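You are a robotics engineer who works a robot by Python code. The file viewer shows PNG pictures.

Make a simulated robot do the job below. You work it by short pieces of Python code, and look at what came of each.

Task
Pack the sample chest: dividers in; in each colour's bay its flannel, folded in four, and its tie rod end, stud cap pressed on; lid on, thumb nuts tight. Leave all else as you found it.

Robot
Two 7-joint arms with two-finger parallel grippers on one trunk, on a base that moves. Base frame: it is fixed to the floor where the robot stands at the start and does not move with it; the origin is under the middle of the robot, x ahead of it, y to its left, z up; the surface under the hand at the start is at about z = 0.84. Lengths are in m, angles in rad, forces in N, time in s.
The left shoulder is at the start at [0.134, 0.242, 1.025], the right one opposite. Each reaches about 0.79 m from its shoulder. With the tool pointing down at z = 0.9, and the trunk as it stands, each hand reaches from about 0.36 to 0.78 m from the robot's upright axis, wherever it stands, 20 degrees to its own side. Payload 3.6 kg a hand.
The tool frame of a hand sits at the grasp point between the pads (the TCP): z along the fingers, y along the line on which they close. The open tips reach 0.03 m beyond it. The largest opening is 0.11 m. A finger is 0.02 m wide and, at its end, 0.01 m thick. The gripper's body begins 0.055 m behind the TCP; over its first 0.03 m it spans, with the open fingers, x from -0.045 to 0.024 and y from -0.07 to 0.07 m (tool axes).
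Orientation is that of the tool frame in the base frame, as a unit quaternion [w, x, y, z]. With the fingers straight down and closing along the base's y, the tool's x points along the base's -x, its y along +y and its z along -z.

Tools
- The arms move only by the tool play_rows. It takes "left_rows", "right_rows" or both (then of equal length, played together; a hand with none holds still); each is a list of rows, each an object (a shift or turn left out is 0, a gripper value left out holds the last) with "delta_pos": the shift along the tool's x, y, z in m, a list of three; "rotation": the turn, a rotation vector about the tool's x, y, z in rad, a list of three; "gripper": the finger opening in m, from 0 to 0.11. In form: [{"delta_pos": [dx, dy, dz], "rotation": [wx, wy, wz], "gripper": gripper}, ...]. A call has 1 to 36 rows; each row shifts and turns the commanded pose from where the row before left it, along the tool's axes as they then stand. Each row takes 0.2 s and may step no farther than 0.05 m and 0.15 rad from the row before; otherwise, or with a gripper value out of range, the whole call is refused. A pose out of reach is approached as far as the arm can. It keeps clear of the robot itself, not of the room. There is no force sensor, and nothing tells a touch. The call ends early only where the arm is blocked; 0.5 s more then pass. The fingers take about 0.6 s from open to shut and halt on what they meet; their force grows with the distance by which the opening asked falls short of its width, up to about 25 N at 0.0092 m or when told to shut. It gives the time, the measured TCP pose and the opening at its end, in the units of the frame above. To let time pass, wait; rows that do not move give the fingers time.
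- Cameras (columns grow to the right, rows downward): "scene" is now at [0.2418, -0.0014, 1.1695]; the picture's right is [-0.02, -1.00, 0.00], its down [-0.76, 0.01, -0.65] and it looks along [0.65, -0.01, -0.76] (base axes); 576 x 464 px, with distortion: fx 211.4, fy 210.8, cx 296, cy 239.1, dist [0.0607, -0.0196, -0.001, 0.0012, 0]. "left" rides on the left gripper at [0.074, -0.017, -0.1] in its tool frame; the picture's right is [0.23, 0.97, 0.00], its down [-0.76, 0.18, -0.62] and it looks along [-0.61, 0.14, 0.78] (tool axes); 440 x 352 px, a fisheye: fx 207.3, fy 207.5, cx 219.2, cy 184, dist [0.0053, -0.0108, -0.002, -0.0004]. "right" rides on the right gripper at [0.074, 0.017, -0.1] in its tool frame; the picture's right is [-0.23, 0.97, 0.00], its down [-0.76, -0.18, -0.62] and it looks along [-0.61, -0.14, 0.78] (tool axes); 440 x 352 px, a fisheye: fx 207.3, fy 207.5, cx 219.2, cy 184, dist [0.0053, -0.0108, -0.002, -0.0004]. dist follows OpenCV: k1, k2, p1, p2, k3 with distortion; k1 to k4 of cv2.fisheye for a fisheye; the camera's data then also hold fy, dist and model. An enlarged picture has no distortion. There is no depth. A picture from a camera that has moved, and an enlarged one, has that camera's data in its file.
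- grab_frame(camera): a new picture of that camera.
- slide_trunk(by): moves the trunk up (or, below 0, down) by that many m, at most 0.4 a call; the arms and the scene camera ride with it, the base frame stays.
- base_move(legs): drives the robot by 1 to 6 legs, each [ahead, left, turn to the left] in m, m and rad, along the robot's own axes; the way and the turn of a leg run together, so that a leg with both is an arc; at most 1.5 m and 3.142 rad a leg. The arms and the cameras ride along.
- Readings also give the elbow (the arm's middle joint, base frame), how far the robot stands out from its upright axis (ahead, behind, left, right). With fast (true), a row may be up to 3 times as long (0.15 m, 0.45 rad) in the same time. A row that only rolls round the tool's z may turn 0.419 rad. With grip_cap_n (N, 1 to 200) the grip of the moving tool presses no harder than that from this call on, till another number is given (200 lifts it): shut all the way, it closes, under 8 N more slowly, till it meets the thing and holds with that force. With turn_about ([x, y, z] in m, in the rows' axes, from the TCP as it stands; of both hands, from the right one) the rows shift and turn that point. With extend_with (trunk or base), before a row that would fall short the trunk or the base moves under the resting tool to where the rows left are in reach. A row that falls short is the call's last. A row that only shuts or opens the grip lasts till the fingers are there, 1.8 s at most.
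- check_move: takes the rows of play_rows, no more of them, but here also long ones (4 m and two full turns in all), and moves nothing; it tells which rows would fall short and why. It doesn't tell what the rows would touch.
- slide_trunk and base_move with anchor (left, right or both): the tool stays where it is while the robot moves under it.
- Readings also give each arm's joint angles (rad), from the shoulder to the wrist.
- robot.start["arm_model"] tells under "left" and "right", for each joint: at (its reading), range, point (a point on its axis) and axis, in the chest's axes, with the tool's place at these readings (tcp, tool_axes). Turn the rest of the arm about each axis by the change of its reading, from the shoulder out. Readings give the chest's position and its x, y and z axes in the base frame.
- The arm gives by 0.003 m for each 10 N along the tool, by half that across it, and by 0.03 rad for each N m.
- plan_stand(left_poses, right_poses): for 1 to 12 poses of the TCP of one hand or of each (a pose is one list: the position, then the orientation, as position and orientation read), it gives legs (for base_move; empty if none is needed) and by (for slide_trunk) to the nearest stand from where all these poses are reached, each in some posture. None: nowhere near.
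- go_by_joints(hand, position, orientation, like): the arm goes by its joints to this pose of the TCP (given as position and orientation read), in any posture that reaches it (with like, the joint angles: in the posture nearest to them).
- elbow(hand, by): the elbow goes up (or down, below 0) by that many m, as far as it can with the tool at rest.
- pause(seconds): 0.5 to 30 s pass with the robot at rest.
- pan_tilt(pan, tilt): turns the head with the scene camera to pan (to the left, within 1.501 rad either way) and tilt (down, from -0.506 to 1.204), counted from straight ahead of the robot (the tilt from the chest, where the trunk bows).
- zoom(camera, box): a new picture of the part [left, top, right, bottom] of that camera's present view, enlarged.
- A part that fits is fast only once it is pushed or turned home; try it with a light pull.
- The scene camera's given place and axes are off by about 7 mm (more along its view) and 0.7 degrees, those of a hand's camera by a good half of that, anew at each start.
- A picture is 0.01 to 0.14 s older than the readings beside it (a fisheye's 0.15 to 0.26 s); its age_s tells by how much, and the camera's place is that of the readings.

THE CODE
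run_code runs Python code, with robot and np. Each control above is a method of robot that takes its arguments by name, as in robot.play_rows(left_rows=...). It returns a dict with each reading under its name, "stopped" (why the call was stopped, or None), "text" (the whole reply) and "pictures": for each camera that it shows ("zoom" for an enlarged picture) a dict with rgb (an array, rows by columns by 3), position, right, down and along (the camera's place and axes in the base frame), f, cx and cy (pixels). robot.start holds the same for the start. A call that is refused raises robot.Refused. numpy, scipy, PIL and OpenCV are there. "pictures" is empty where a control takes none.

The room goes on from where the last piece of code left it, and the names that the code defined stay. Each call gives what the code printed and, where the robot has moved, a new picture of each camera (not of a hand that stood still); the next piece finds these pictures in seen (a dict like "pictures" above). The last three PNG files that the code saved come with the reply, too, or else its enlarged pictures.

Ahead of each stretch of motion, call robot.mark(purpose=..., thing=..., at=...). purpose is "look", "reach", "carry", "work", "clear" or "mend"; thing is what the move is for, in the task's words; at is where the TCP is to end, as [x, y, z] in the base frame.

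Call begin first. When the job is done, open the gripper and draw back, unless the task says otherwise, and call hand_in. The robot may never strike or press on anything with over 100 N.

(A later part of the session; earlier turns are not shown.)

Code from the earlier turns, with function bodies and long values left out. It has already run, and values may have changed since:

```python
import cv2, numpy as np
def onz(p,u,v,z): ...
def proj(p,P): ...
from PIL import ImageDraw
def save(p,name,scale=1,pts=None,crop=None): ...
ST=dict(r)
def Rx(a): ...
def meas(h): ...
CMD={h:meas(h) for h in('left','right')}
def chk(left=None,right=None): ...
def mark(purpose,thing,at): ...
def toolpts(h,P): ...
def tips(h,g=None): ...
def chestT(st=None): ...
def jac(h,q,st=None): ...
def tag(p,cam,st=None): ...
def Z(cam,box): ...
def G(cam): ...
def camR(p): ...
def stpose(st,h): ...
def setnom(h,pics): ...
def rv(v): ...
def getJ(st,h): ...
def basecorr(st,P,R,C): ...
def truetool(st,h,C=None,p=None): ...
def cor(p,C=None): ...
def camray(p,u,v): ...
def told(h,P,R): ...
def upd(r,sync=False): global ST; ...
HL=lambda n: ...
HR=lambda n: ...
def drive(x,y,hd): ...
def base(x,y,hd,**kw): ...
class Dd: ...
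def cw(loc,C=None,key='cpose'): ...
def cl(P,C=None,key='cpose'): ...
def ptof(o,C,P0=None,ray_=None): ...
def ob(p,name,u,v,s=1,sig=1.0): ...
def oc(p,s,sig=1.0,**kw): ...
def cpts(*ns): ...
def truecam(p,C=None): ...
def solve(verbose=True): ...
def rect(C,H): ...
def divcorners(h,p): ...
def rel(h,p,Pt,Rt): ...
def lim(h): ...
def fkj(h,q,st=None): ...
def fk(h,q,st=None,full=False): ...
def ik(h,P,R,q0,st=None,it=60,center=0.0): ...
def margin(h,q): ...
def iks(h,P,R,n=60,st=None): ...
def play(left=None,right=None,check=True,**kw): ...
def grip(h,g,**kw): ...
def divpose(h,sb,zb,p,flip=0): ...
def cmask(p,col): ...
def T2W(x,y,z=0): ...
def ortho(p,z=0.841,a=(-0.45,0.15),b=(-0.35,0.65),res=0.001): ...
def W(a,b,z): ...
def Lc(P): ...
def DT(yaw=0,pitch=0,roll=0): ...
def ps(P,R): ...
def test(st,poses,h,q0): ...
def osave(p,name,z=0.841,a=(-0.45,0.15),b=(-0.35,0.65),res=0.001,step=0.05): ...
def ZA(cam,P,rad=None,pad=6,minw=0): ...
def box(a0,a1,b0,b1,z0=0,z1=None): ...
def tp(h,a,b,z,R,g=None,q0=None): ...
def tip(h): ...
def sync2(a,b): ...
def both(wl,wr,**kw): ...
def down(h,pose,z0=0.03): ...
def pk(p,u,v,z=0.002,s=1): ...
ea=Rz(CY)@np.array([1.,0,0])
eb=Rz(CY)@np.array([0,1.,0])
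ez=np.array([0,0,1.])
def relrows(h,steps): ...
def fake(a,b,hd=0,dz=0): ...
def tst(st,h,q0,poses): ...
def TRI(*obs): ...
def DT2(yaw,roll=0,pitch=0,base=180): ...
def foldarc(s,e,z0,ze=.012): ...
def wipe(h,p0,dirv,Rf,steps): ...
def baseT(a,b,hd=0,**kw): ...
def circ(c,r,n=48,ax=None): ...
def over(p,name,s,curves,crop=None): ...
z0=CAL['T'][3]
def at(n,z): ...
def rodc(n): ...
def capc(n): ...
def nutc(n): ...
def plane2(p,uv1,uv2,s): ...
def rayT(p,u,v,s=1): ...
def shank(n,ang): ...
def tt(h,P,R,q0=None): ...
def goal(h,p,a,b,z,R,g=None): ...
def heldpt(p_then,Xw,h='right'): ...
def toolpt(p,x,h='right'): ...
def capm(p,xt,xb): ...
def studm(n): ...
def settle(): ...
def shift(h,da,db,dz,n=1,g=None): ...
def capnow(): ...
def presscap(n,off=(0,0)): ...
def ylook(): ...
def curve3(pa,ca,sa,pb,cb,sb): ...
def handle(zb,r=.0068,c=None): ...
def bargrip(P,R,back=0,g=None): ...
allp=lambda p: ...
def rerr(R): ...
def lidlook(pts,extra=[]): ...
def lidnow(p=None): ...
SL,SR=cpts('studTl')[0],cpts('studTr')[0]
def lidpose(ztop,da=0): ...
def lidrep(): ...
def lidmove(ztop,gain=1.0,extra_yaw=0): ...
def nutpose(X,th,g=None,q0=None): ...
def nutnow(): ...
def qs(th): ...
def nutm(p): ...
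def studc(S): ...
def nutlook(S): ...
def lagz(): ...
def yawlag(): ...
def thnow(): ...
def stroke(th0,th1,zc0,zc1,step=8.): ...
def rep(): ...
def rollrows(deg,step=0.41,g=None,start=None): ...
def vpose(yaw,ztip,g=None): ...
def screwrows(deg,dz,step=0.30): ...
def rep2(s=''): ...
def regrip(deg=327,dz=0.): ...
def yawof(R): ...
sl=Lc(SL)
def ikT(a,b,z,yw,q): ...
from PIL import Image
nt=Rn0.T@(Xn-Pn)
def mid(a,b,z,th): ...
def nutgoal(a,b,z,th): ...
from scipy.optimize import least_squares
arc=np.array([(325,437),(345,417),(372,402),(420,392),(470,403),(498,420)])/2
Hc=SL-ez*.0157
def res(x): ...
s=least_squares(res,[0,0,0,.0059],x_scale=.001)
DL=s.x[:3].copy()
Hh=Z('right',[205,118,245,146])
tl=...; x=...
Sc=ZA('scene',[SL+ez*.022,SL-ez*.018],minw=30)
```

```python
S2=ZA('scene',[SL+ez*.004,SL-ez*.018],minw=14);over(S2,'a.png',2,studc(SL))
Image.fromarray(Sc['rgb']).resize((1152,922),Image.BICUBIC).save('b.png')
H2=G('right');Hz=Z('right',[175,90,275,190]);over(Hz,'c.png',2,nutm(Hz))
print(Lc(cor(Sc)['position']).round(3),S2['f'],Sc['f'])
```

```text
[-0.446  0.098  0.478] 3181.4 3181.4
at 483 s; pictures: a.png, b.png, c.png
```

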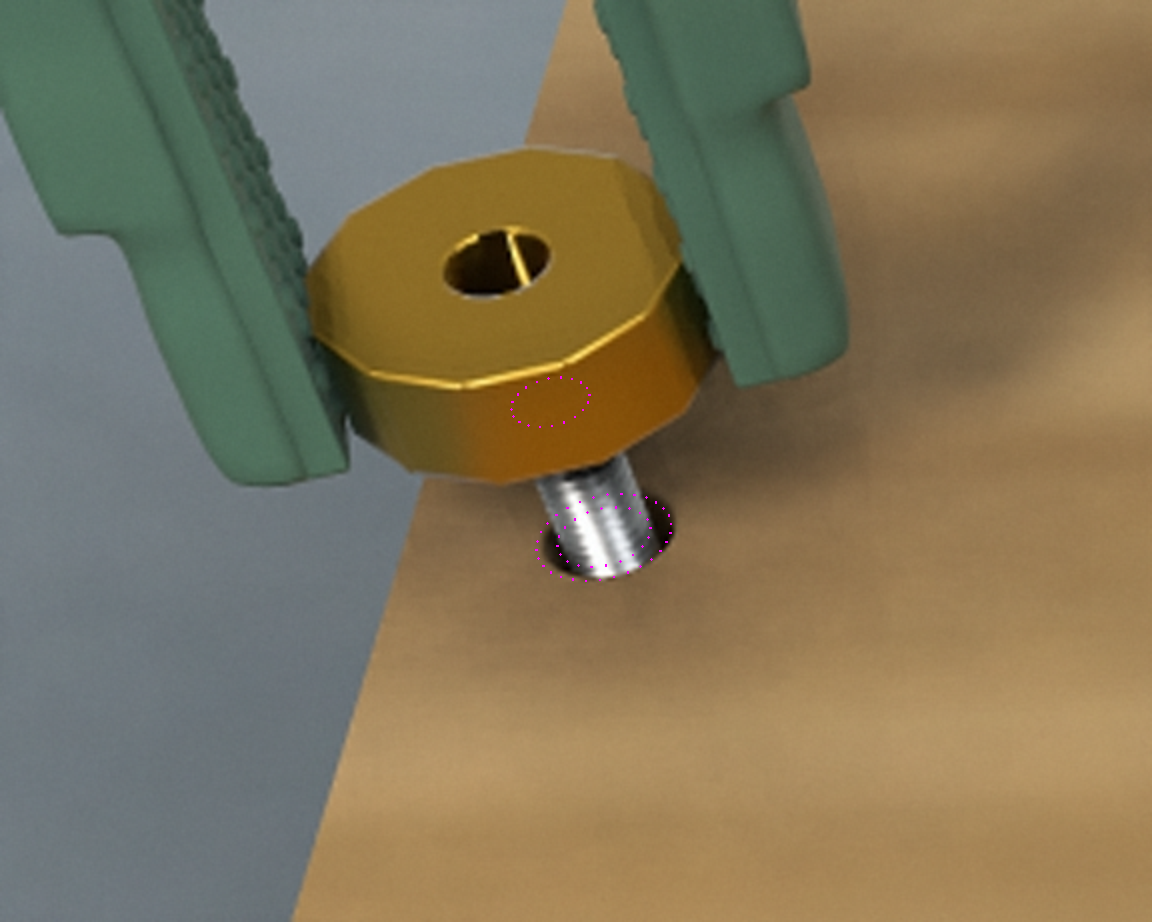

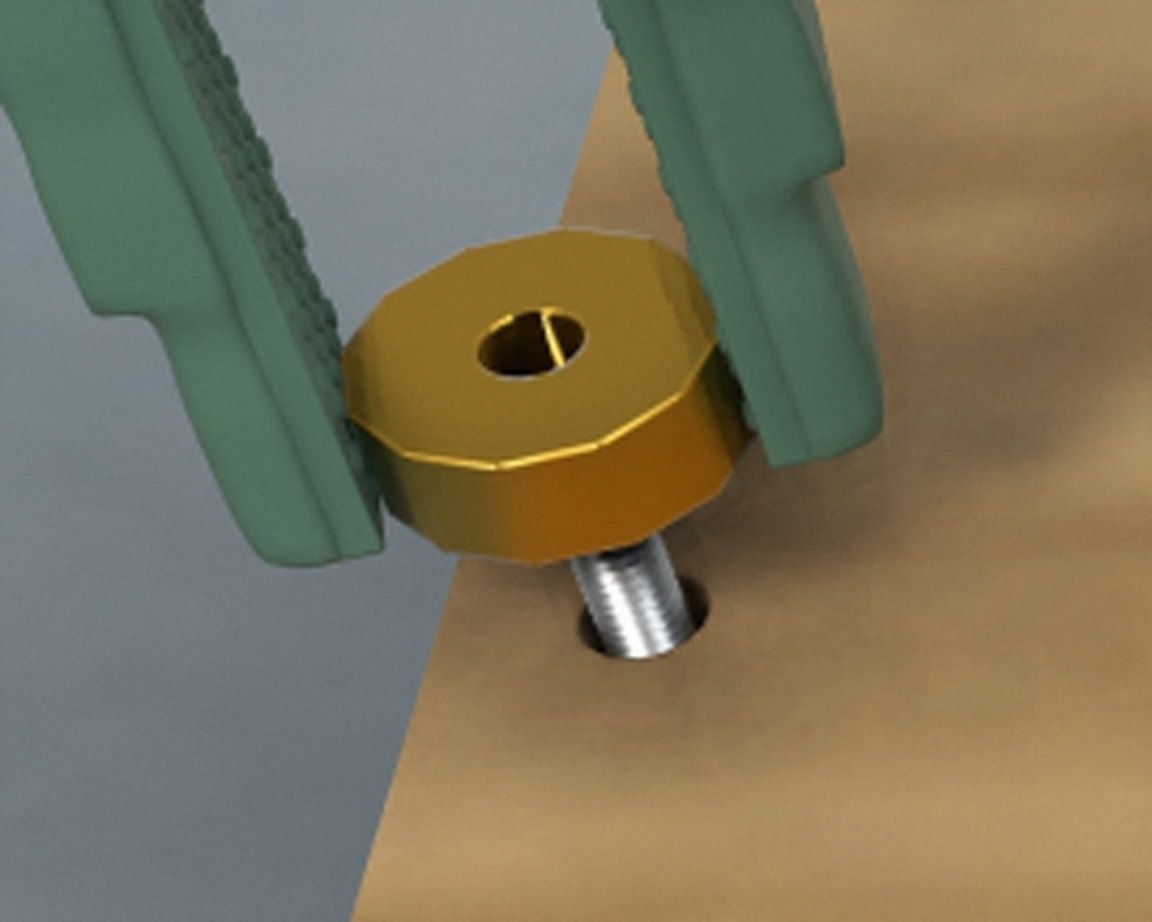

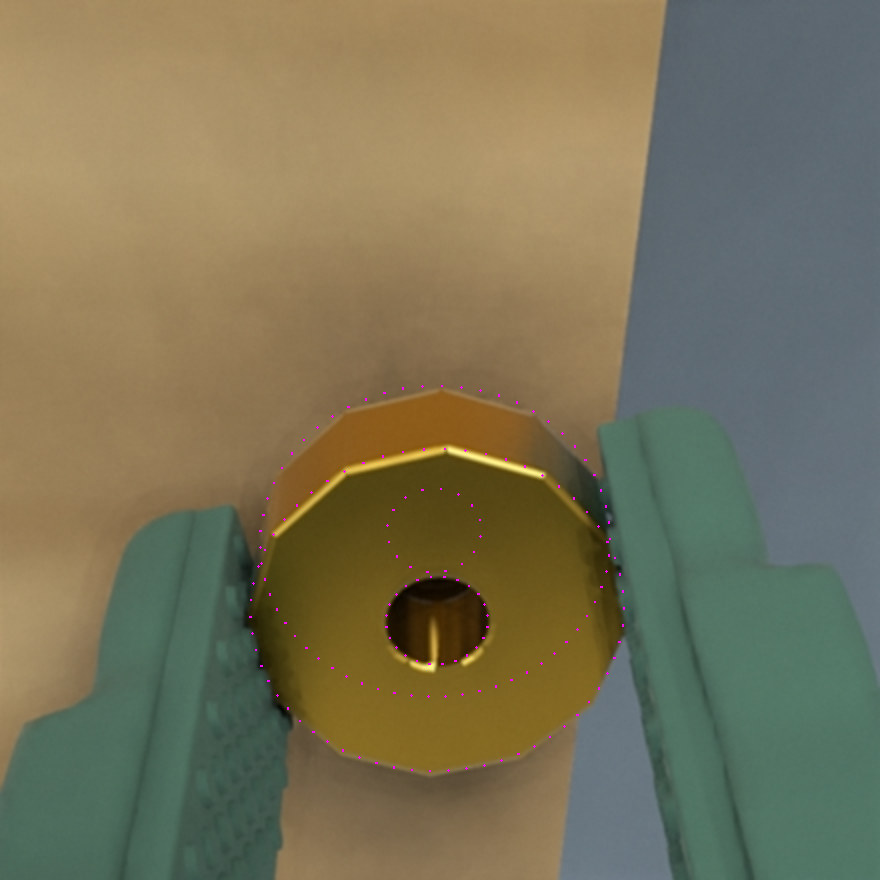

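```python
c=cor(S2);im=S2['rgb'].astype(float)
import scipy.ndimage as ndi
def P2(u,v,z): return onz(c,(u+.5)/2-.5,(v+.5)/2-.5,z0+z)
# sample image along the view-perpendicular direction across the stud at a few heights
vw=(SL-c['position']);vw[2]=0;vw/=np.linalg.norm(vw);pr=np.cross(ez,vw)
print('view',(vw@ea).round(2),(vw@eb).round(2),'perp(left)',(pr@ea).round(2),(pr@eb).round(2))
ss=np.linspace(-.02,.02,401);zz=np.linspace(.135,.088,471)
Gd=np.array([SL+pr*(-s_)+ez*(z_-.1117) for z_ in zz for s_ in ss]);uv=proj(c,Gd)
rect=np.stack([ndi.map_coordinates(im[...,k],[uv[:,1],uv[:,0]],order=3).reshape(len(zz),len(ss)) for k in range(3)],-1).clip(0,255).astype('uint8')
I=Image.fromarray(rect).resize((802,942),Image.BICUBIC);d=ImageDraw.Draw(I)
for s_ in(-4,0,4): d.line([(401+s_*20,0),(401+s_*20,942)],fill=(255,0,255))
for z_ in(.096,.1117,.1275): y=(.135-z_)*2e4+1;d.line([(0,y),(802,y)],fill=(0,255,255))
I.save('a.png')
for z_ in (.1,.099,.098,.097,.096):
    r=rect[int(round((.135-z_)*1e4))].astype(float);sat=r[:,0]-r[:,2];print(z_,' '.join('%d'%v for v in sat[140:262:4]))
```

```text
view 0.92 0.39 perp(left) -0.39 0.92
0.1 51 49 48 46 47 42 18 -2 -1 1 3 3 1 0 1 -1 -3 -4 -5 -4 -5 -4 -2 -1 -2 6 22 30 32 33 34
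0.099 55 53 53 50 44 36 14 0 0 1 4 3 0 2 3 2 -3 -6 -7 -6 -5 -4 -2 -2 -3 2 17 23 27 32 34
0.098 57 55 52 41 24 14 5 0 -1 1 2 2 -1 1 2 0 -4 -6 -7 -6 -4 -4 -4 -1 -2 2 14 20 19 26 32
0.097 60 55 44 25 16 12 4 1 -2 0 2 3 0 0 3 -1 -5 -7 -7 -8 -6 -4 -3 -4 -3 2 12 19 19 20 29
0.096 59 53 37 21 16 13 7 2 0 2 5 2 -1 -1 3 0 -6 -7 -7 -7 -6 -4 -4 -3 -2 3 12 17 18 22 32
at 483 s; pictures: a.png
```

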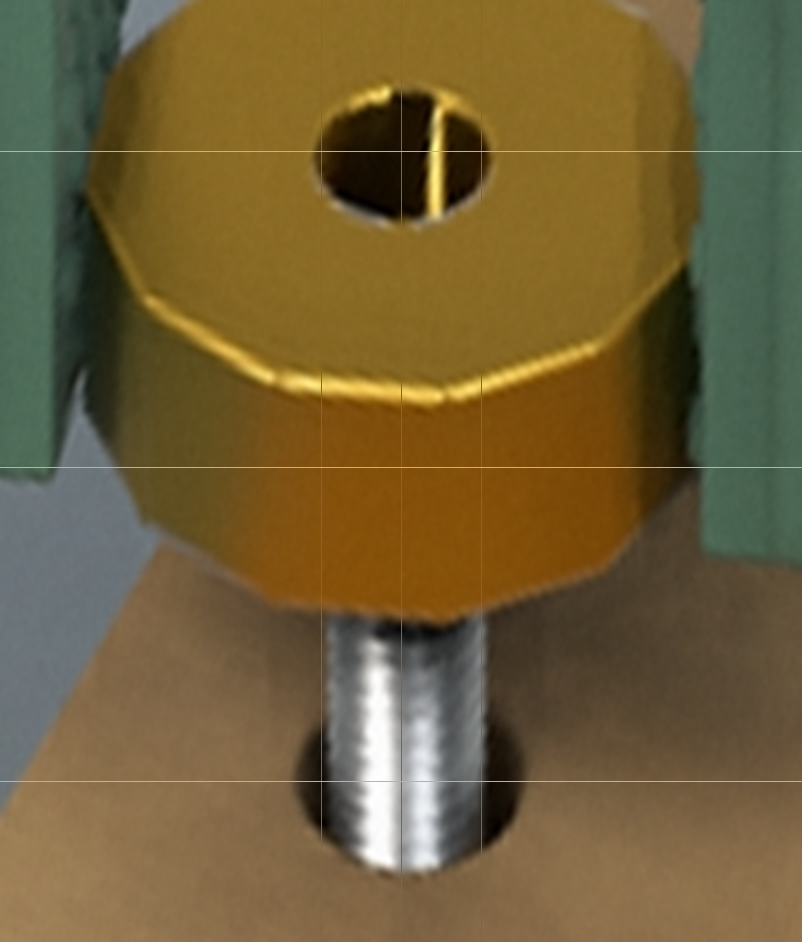

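```python
mark('work','thumb nut',CMD['right'][0]-ez*.007)
P0=CMD['right'][0]+ez*.0024
def feel(off,deg=14):
    P,R=CMD['right'];Pt=P0+off
    play(right=[(P+(Pt-P)*k,R@rv([0,0,np.radians(deg)*k]),None) for k in(.5,1)],check=False)
    x,tl=nutnow();print('true nut',(x+DL).round(4),round(tl,2),'lagz',lagz(),'open',ST['right_opening'])
    return (x+DL)[2]<.1104
for off in (vw*.0007-pr*.0002,-vw*.0007-pr*.0002):
    if feel(off): break
```

```text
true nut [0.0001 0.2876 0.1112] 0.35 lagz -0.002 open 0.0304
true nut [-0.0002  0.2878  0.1111] 0.42 lagz -0.0019 open 0.0304
at 484 s; pictures: scene, right
```

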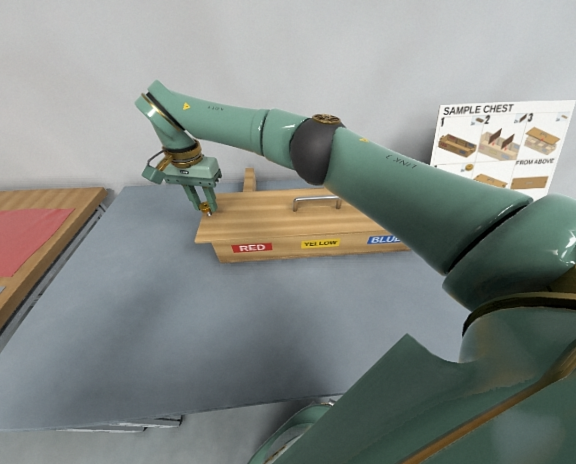

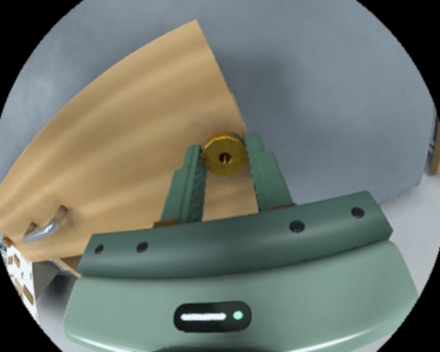

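```python
def rectview(name='a.png'):
    S2=ZA('scene',[SL+ez*.012,SL-ez*.016],minw=14);c=cor(S2);im=S2['rgb'].astype(float)
    ss=np.linspace(-.02,.02,401);zz=np.linspace(.135,.088,471)
    Gd=(SL[None,None]-pr*ss[None,:,None]+ez*(zz[:,None,None]-.1117)).reshape(-1,3);uv=proj(c,Gd)
    rect=np.stack([ndi.map_coordinates(im[...,k],[uv[:,1],uv[:,0]],order=3).reshape(len(zz),len(ss)) for k in range(3)],-1).clip(0,255).astype('uint8')
    I=Image.fromarray(rect).resize((802,942),Image.BICUBIC);d=ImageDraw.Draw(I)
    for s_ in(-4,0,4): d.line([(401+s_*20,0),(401+s_*20,942)],fill=(255,0,255))
    for z_ in(.096,.1117,.1275): y=(.135-z_)*2e4+1;d.line([(0,y),(802,y)],fill=(0,255,255))
    I.save(name);return S2
settle();S3=rectview()
Hh=Z('right',[195,112,255,172]);over(Hh,'b.png',2,nutm(Hh)+studc(SL-(DL[0]*ea+DL[1]*eb+DL[2]*ez)))
d=CMD['right'][0]-meas('right')[0];print('cmd-meas',(d@ea).round(4),(d@eb).round(4),d[2].round(4))
x,tl=nutnow();print('true nut',(x+DL).round(4),tl)
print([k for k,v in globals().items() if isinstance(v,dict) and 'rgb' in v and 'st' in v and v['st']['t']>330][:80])
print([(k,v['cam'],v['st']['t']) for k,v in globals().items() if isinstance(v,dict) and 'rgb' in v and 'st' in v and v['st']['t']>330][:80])
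```

```text
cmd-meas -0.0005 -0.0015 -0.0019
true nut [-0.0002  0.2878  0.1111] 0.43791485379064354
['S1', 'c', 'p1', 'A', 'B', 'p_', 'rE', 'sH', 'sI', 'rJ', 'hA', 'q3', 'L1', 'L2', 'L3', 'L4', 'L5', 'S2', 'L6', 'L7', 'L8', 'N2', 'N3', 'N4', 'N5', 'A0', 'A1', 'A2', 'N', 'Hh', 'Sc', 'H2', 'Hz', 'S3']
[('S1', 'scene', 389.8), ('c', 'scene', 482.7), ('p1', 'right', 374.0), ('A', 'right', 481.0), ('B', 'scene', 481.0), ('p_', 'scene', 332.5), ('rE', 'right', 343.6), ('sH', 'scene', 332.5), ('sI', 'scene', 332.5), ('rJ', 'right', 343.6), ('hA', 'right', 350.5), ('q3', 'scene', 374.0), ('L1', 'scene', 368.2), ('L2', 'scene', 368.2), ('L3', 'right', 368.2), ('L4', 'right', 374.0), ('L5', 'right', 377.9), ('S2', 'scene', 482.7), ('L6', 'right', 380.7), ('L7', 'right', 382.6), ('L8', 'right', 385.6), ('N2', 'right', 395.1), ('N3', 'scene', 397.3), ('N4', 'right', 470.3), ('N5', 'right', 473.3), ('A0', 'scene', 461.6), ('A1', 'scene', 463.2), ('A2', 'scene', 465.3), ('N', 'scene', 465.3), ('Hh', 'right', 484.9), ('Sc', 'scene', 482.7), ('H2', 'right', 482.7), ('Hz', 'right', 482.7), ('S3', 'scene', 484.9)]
at 485 s; pictures: scene, a.png, b.png
```

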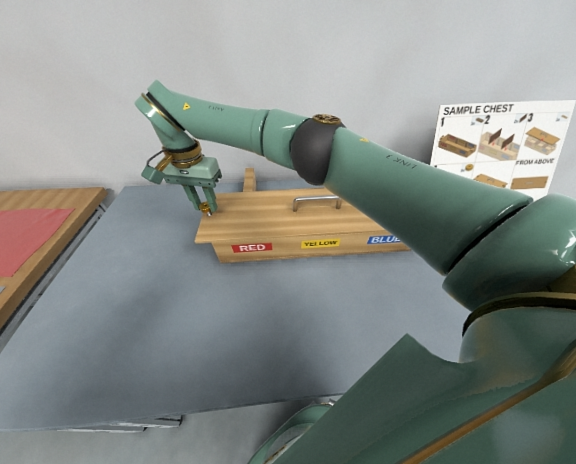

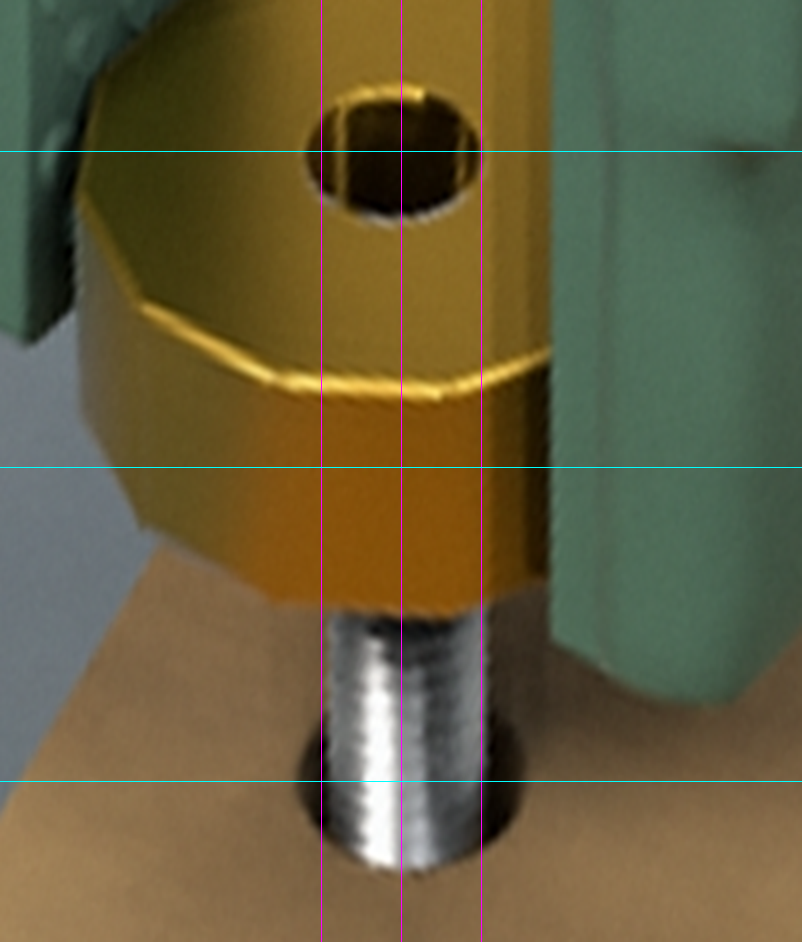

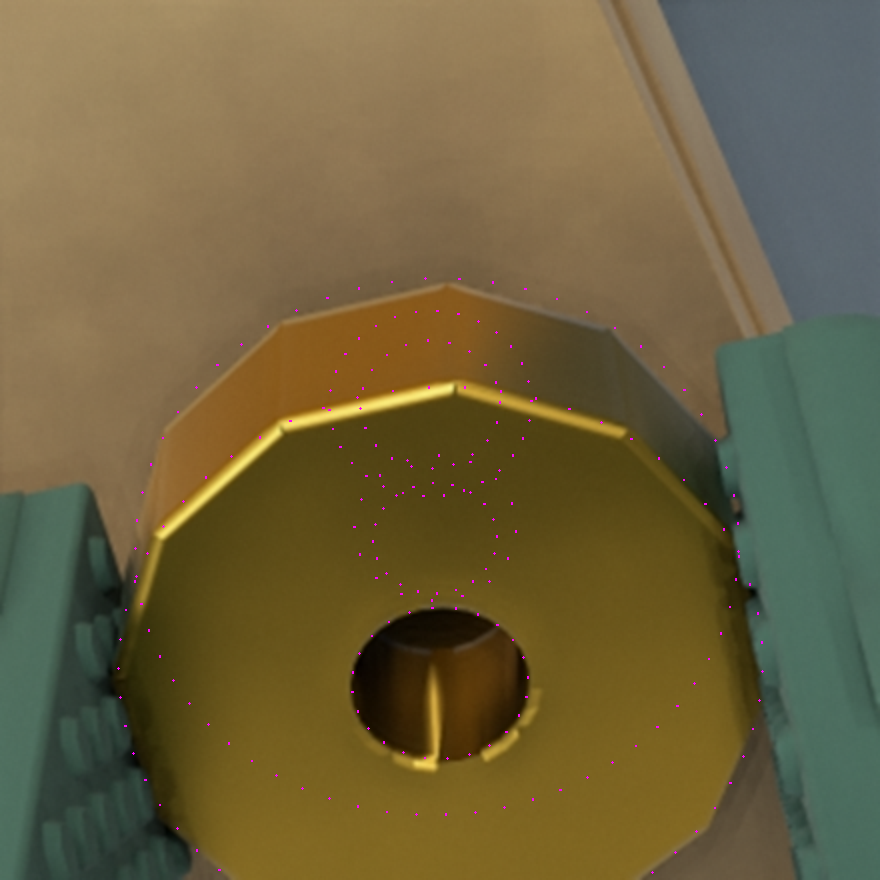

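```python
mark('mend','thumb nut',CMD['right'][0]+ez*.003)
play(right=shift('right',.0016,.0009,.003,2),check=False)
x,tl=nutnow();print('true nut',(x+DL).round(4),tl,lagz())
S3=rectview()
```

```text
true nut [0.0009 0.2877 0.1119] 0.21720435904872537 0.0003
at 486 s; pictures: scene, a.png
```

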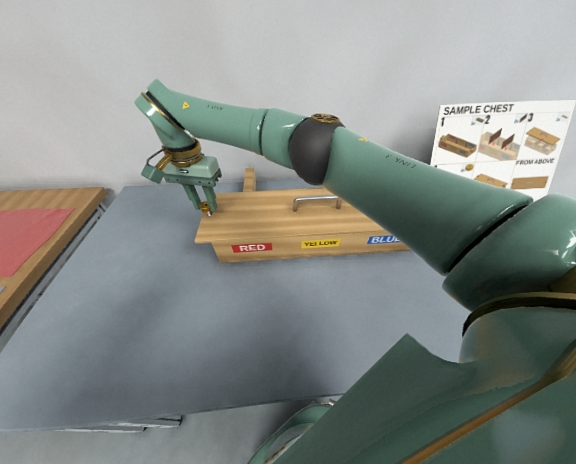

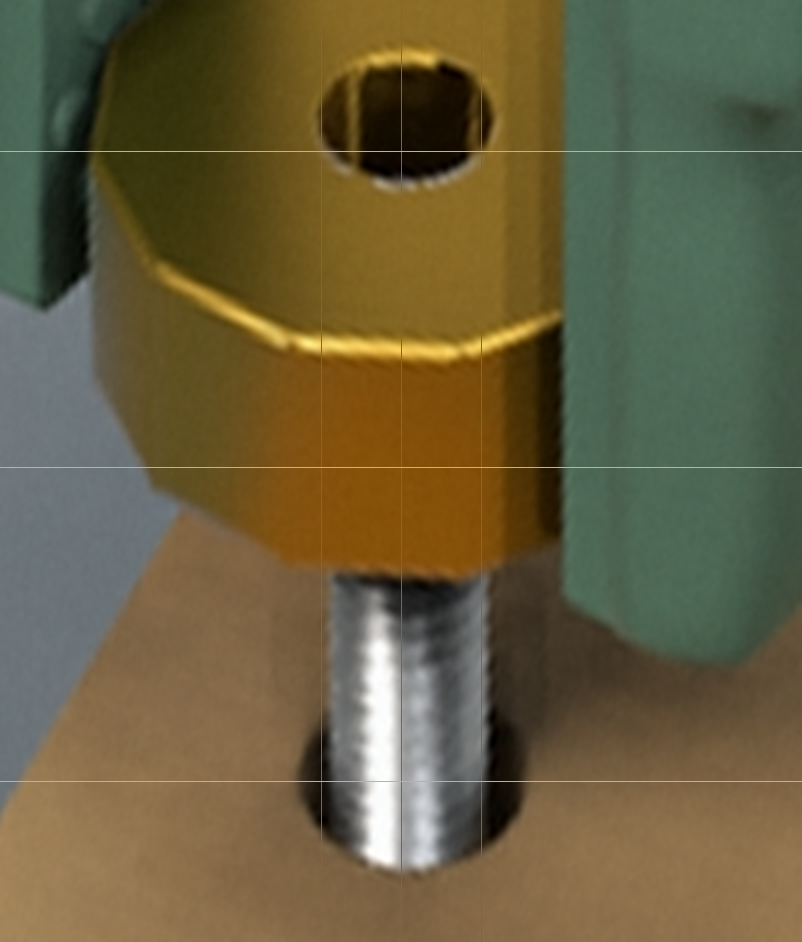

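```python
mark('carry','thumb nut',CMD['right'][0]-ez*.012)
play(right=shift('right',0,-.0002,-.0035,2),check=False)
x,tl=nutnow();print('true nut',(x+DL).round(4),tl,lagz())
if (x+DL)[2]<.1100:
    play(right=shift('right',0,0,-.0088,3),check=False)
    x,tl=nutnow();print('true nut',(x+DL).round(4),tl,lagz())
S3=rectview()
```

```text
true nut [0.0011 0.2876 0.1093] 0.4204027103723422 -0.0006
true nut [0.0016 0.2877 0.1001] 0.3071353855662026 -0.0002
at 487 s; pictures: scene, right, a.png
```

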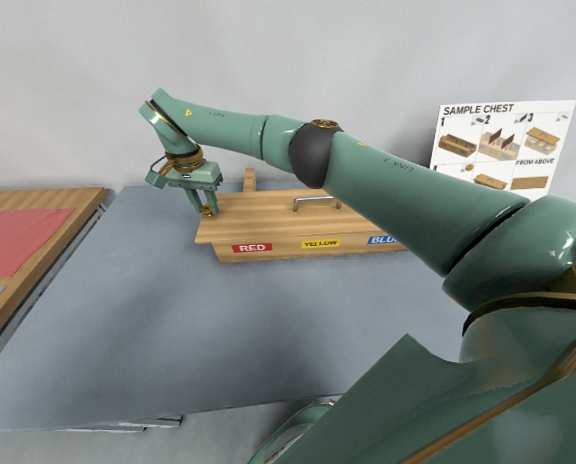

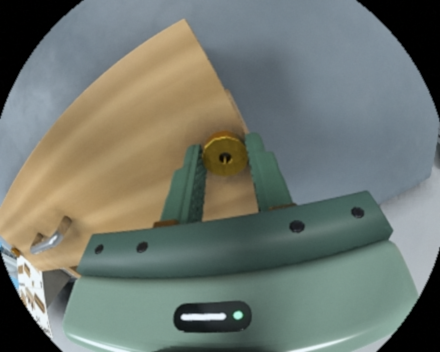

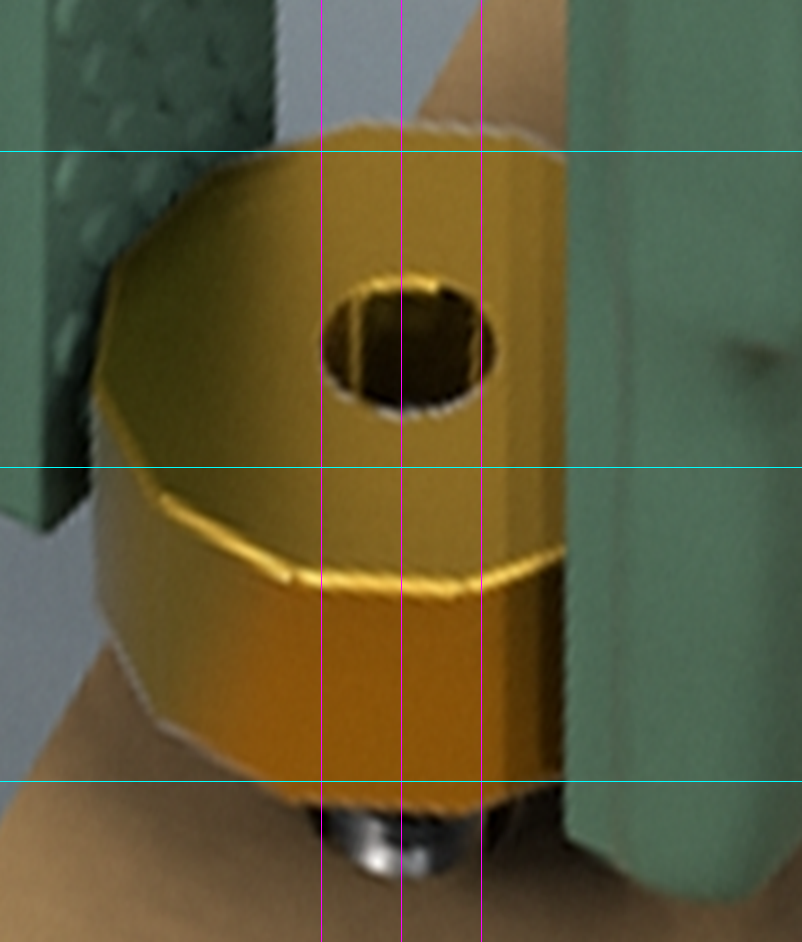

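```python
mark('work','thumb nut',CMD['right'][0]-ez*.003)
play(right=shift('right',0,0,-.002,2),check=False)
x,tl=nutnow();print('true nut',(x+DL).round(4),tl,lagz())
play(right=screwrows(150,-.0006,.25));rep2('150')
x,tl=nutnow();print('true nut',(x+DL).round(4),tl,lagz())
S3=rectview()
```

```text
true nut [0.0016 0.2878 0.1001] 0.3283938683200027 -0.0022
150 tip [-0.0008  0.2874  0.1053] lagz -0.0023 yawlag 0.15 open 0.0304 range [2.967, -3.316] t 490.3
true nut [0.0009 0.2879 0.0995] 0.267474311139271 -0.0023
at 490 s; pictures: scene, right, a.png
```

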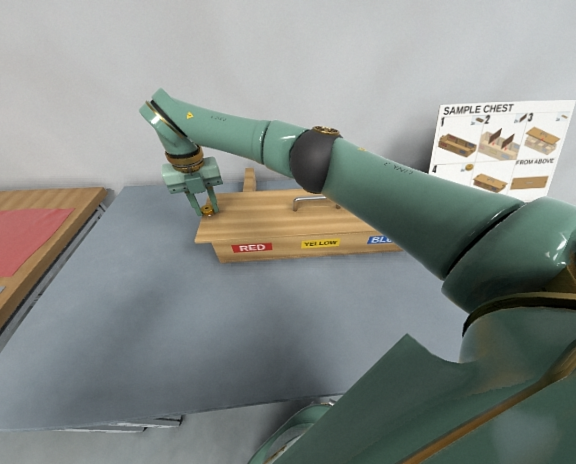

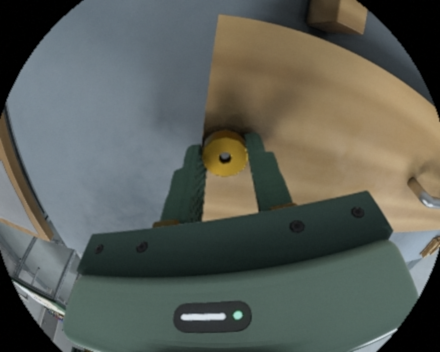

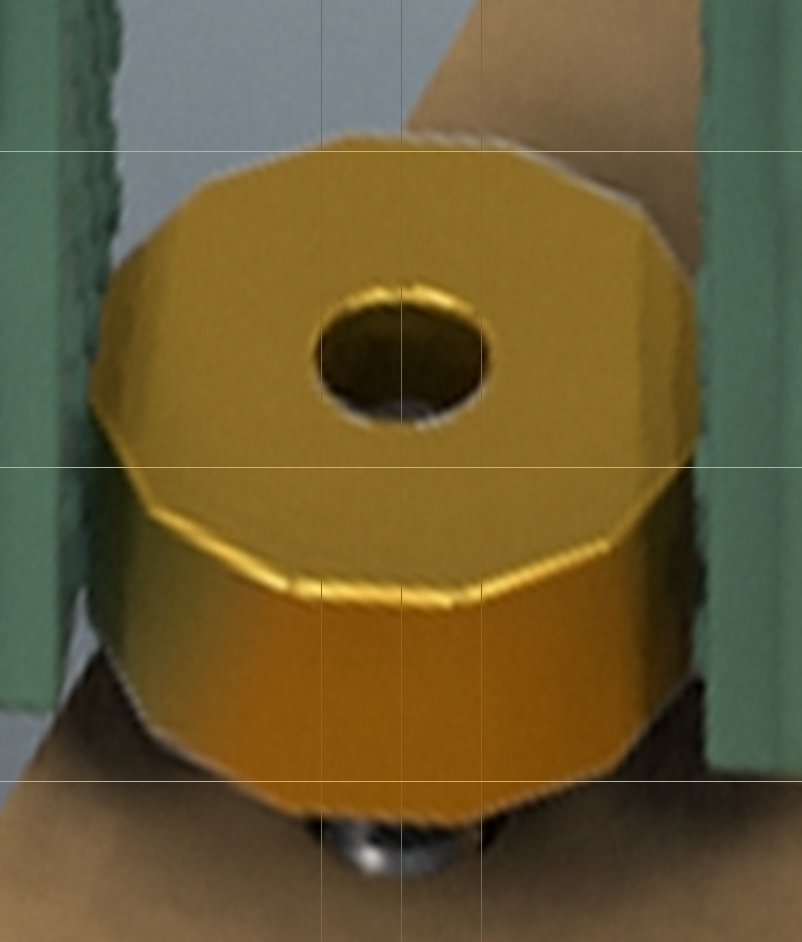

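```python
mark('work','thumb nut',CMD['right'][0]-ez*.0005)
play(right=screwrows(160,+.0006,.3));rep2('310')
print(ST['right_joint angles'])
regrip(deg=330,dz=.0003);rep2('shut');print(ST['right_joint angles'])
```

```text
310 tip [0.0006 0.2876 0.1045] lagz -0.0011 yawlag 0.57 open 0.0304 range [0.175, -6.109] t 492.8
[1.573, 0.115, -1.223, 0.782, -2.63, 2.084, 2.939]
shut tip [-0.0004  0.2876  0.1041] lagz 0.0001 yawlag -0.33 open 0.0304 range [5.934, -0.349] t 497.9
[1.799, 0.122, -1.841, 0.775, -1.873, 1.74, -2.653]
at 498 s; pictures: scene, right
```

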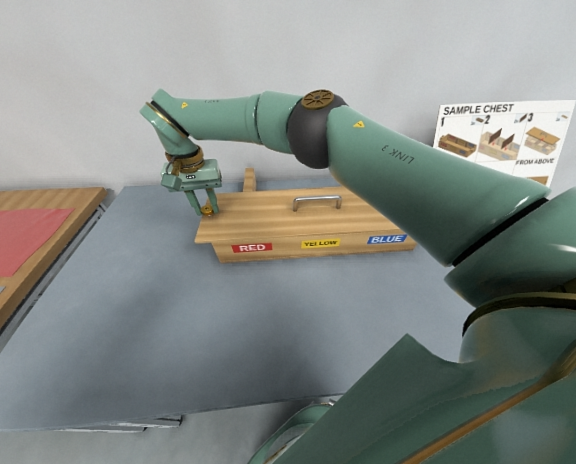

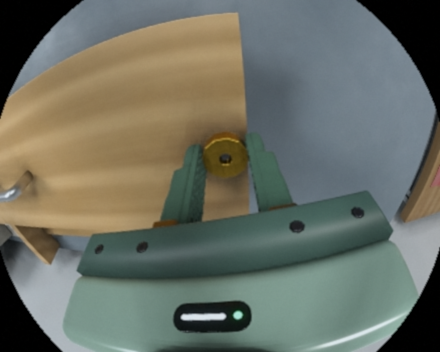

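```python
mark('work','thumb nut',CMD['right'][0]-ez*.003)
play(right=screwrows(330,-.0016,.33));rep2('640')
assert ST['right_opening']<.0309
regrip(deg=330);rep2('shut')
play(right=screwrows(330,-.0014,.33));rep2('970')
S3=rectview()
```

```text
640 tip [-0.0001  0.2875  0.1029] lagz -0.0007 yawlag 0.72 open 0.0304 range [0.175, -6.109] t 502.1
shut tip [-0.0007  0.2876  0.1022] lagz 0.0004 yawlag 0.01 open 0.0304 range [5.934, -0.349] t 507.0
970 tip [-0.0001  0.2871  0.1011] lagz -0.0003 yawlag 0.83 open 0.0304 range [0.175, -6.109] t 511.2
at 511 s; pictures: scene, right, a.png
```

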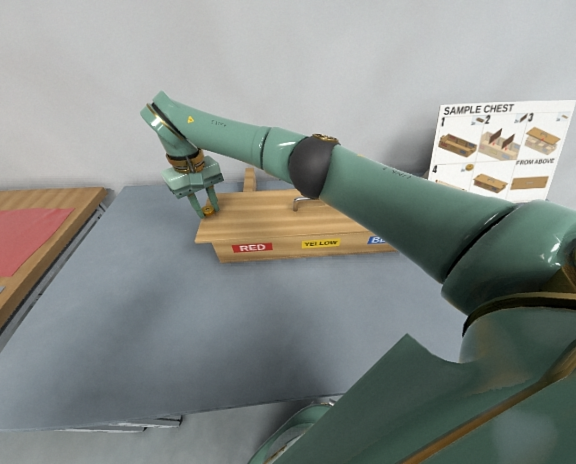

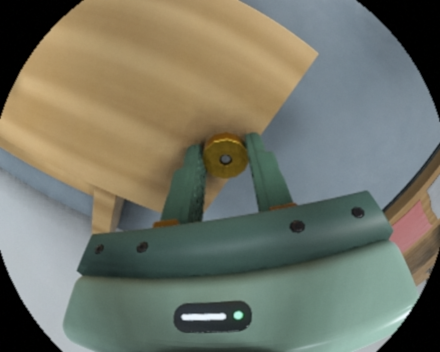

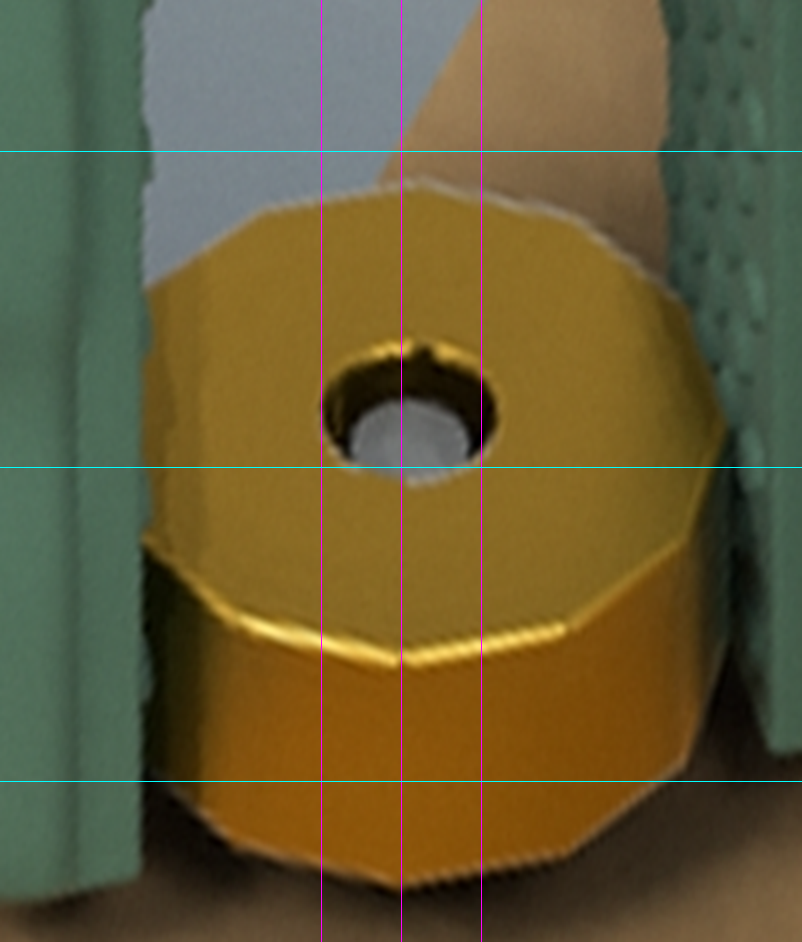

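```python
mark('work','thumb nut',CMD['right'][0]-ez*.001)
regrip(deg=330,dz=.0004);rep2('shut')
play(right=screwrows(330,-.0014,.3));rep2('1300')
S3=rectview();B=Z('right',[185,115,265,195]);save(B,'b.png')
```

```text
shut tip [-0.0007  0.2875  0.101 ] lagz 0.0006 yawlag -0.1 open 0.0304 range [5.934, -0.349] t 516.2
1300 tip [-0.0003  0.2872  0.0997] lagz 0.0001 yawlag 0.58 open 0.0304 range [0.175, -6.109] t 520.8
at 521 s; pictures: scene, a.png, b.png
```

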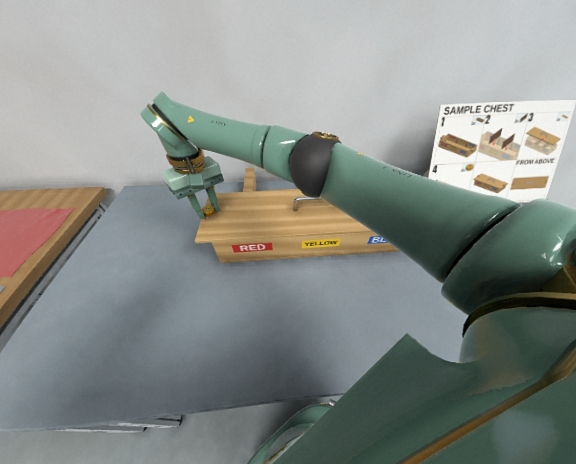

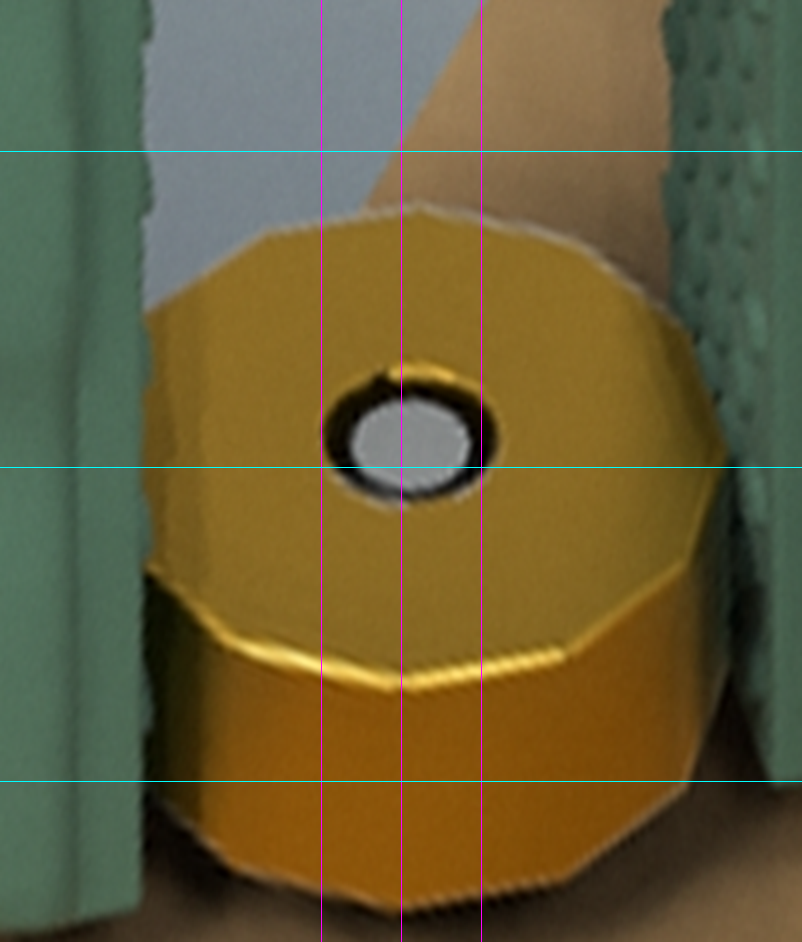

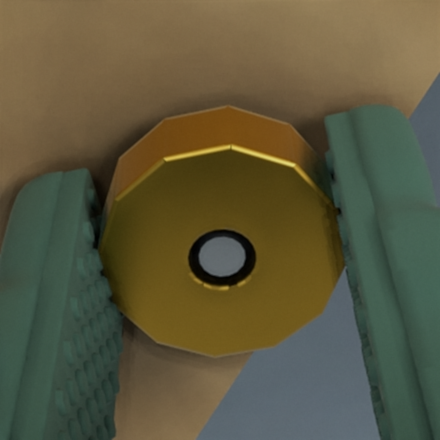

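```python
mark('work','thumb nut',CMD['right'][0])
regrip(deg=270,dz=.0004);rep2('shut')
B0=Z('right',[185,115,265,195])
play(right=screwrows(135,-.0005,.2));rep2('135');settle()
S3=rectview();B1=Z('right',[185,115,265,195]);Image.fromarray(np.hstack([B0['rgb'],B1['rgb']])).save('b.png')
```

```text
shut tip [-0.0008  0.2878  0.0991] lagz 0.0015 yawlag -0.05 open 0.0304 range [4.887, -1.396] t 525.2
135 tip [-0.0002  0.2874  0.0987] lagz 0.0013 yawlag 0.39 open 0.0304 range [2.443, -3.665] t 528.2
at 529 s; pictures: scene, right, a.png, b.png
```

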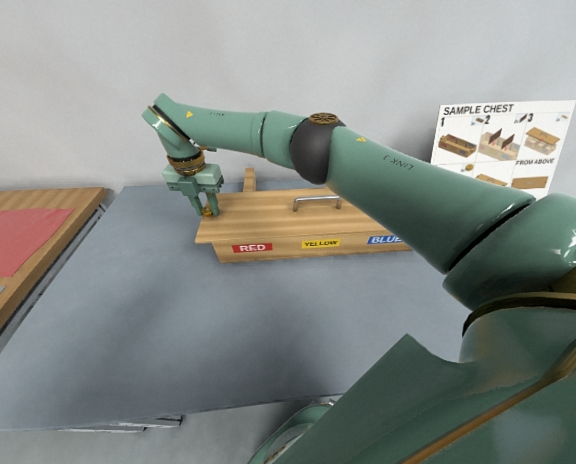

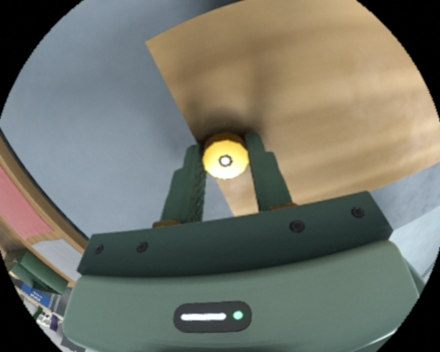

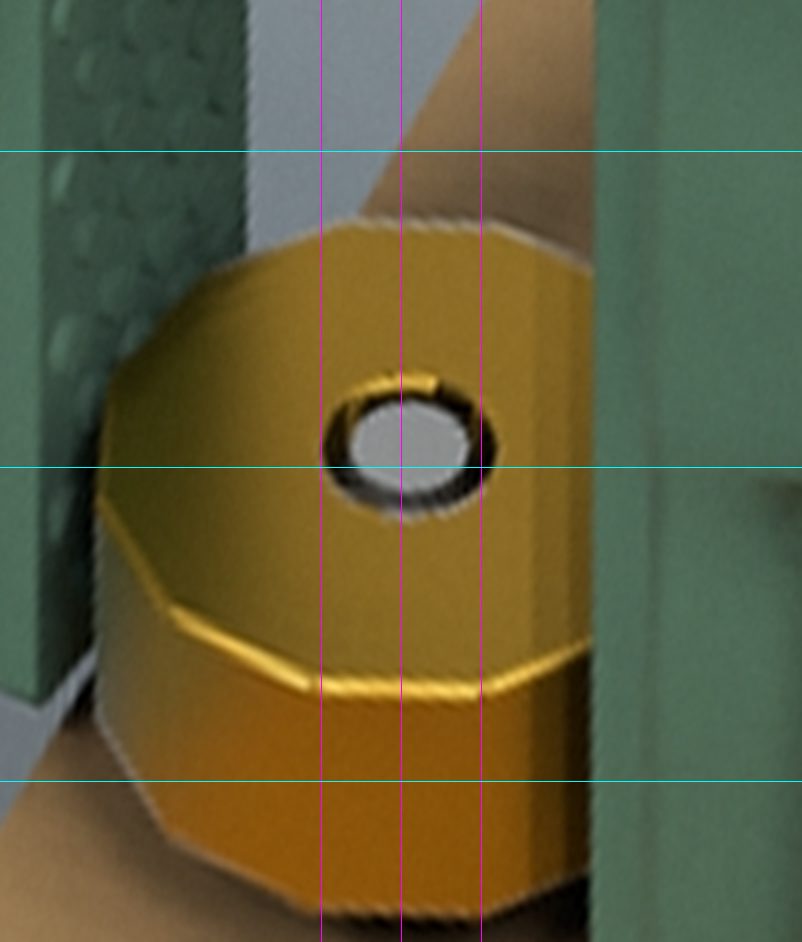

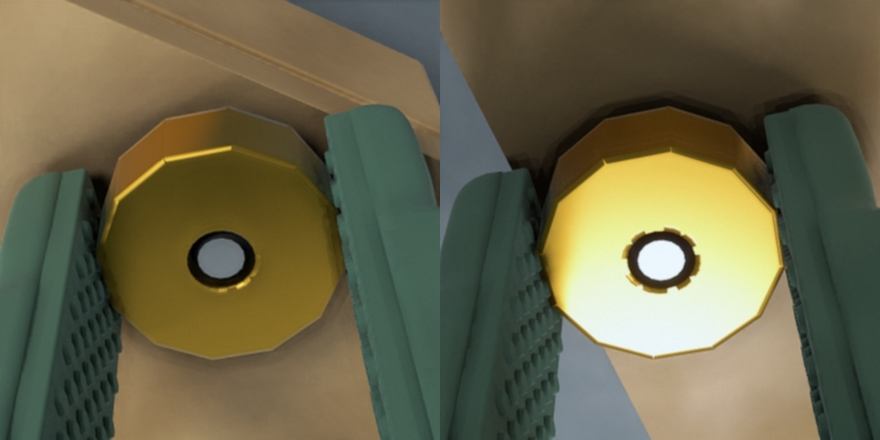

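```python
play(right=screwrows(45,0,.12));rep2('45');settle()
S3=rectview();B2=Z('right',[185,115,265,195]);Image.fromarray(np.hstack([B1['rgb'],B2['rgb']])).save('b.png')
```

```text
45 tip [-0.0001  0.287   0.0989] lagz 0.001 yawlag -0.05 open 0.0313 range [1.745, -4.538] t 530.5
at 531 s; pictures: scene, right, a.png, b.png
```

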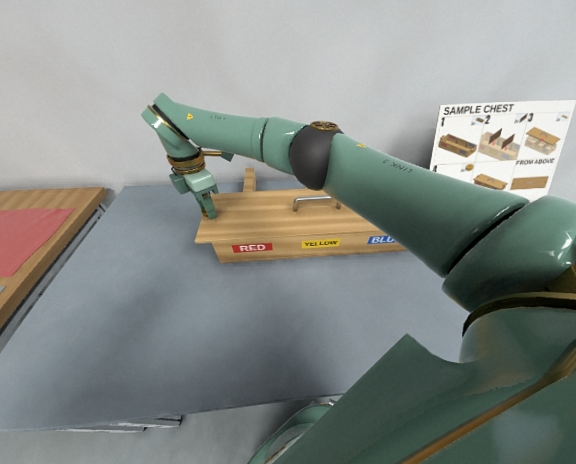

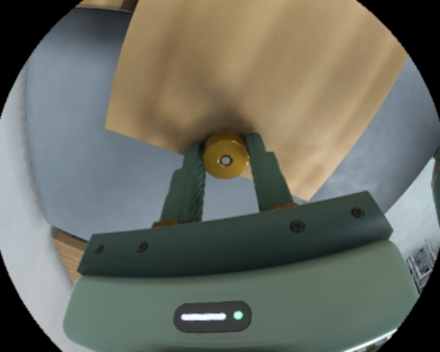

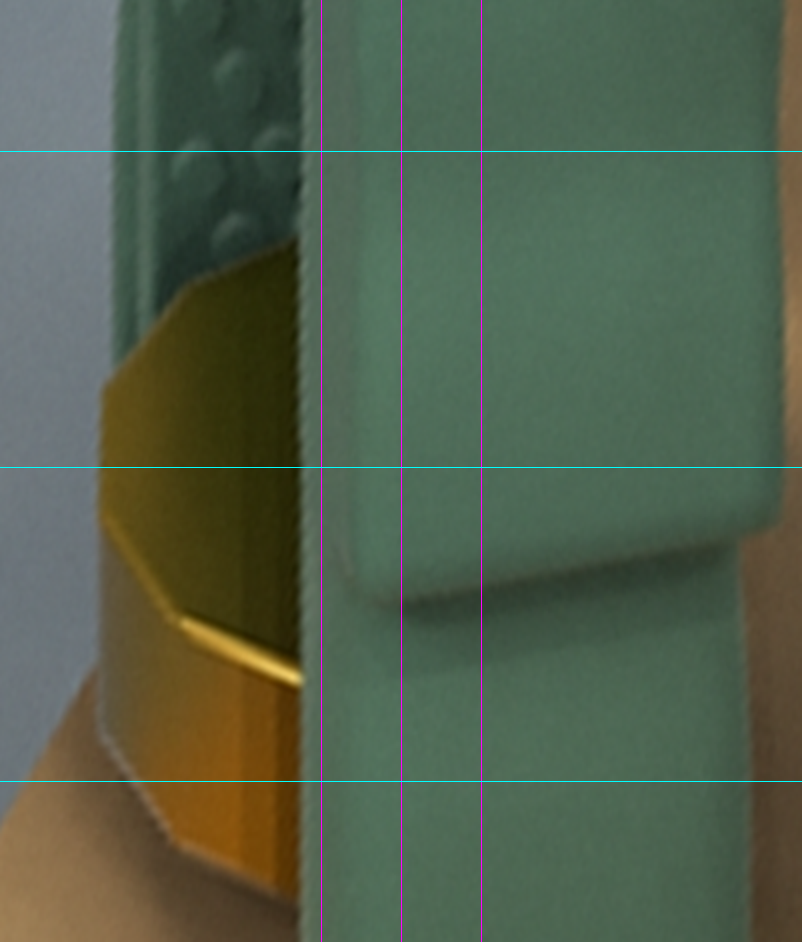

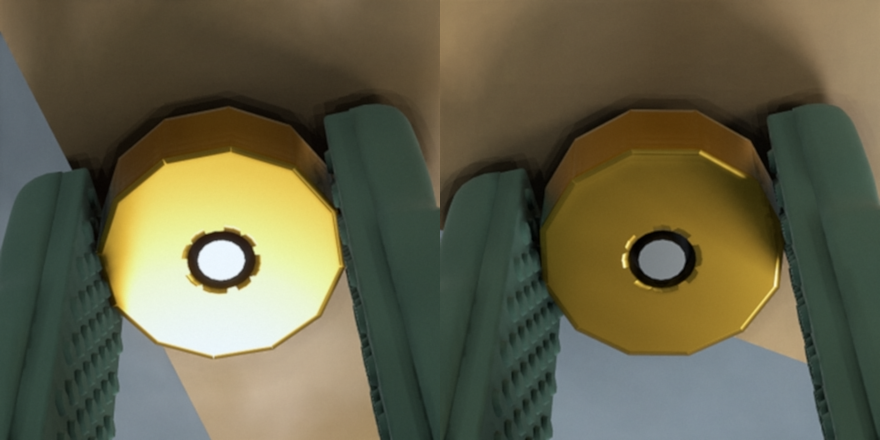

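```python
play(right=screwrows(25,0,.08));rep2('25');settle()
S3=rectview();B3=Z('right',[185,115,265,195]);Image.fromarray(np.hstack([B2['rgb'],B3['rgb']])).save('b.png')
def phase(p,z=.1122):
    c=cor(p);im=p['rgb'].astype(float);X0=onz(c,*HC,z0+z)
    return X0
def topview(p,uv,z=.1122,n=300):
    c=cor(p);X0=onz(c,uv[0],uv[1],z0+z);s=np.linspace(-.02,.02,n)
    Gd=(X0[None,None]-eb*s[None,:,None]-ea*s[:,None,None]).reshape(-1,3);w=proj(c,Gd)
    return np.stack([ndi.map_coordinates(p['rgb'][...,k].astype(float),[w[:,1],w[:,0]],order=1).reshape(n,n) for k in range(3)],-1).astype('uint8')
Image.fromarray(np.hstack([topview(b,(222,259)) for b in (B1,B2,B3)])).resize((1350,450)).save('c.png')
```

```text
25 tip [-0.0003  0.2872  0.0993] lagz 0.0005 yawlag -0.15 open 0.0313 range [1.222, -4.887] t 532.7
at 533 s; pictures: scene, right, a.png, b.png, c.png
```

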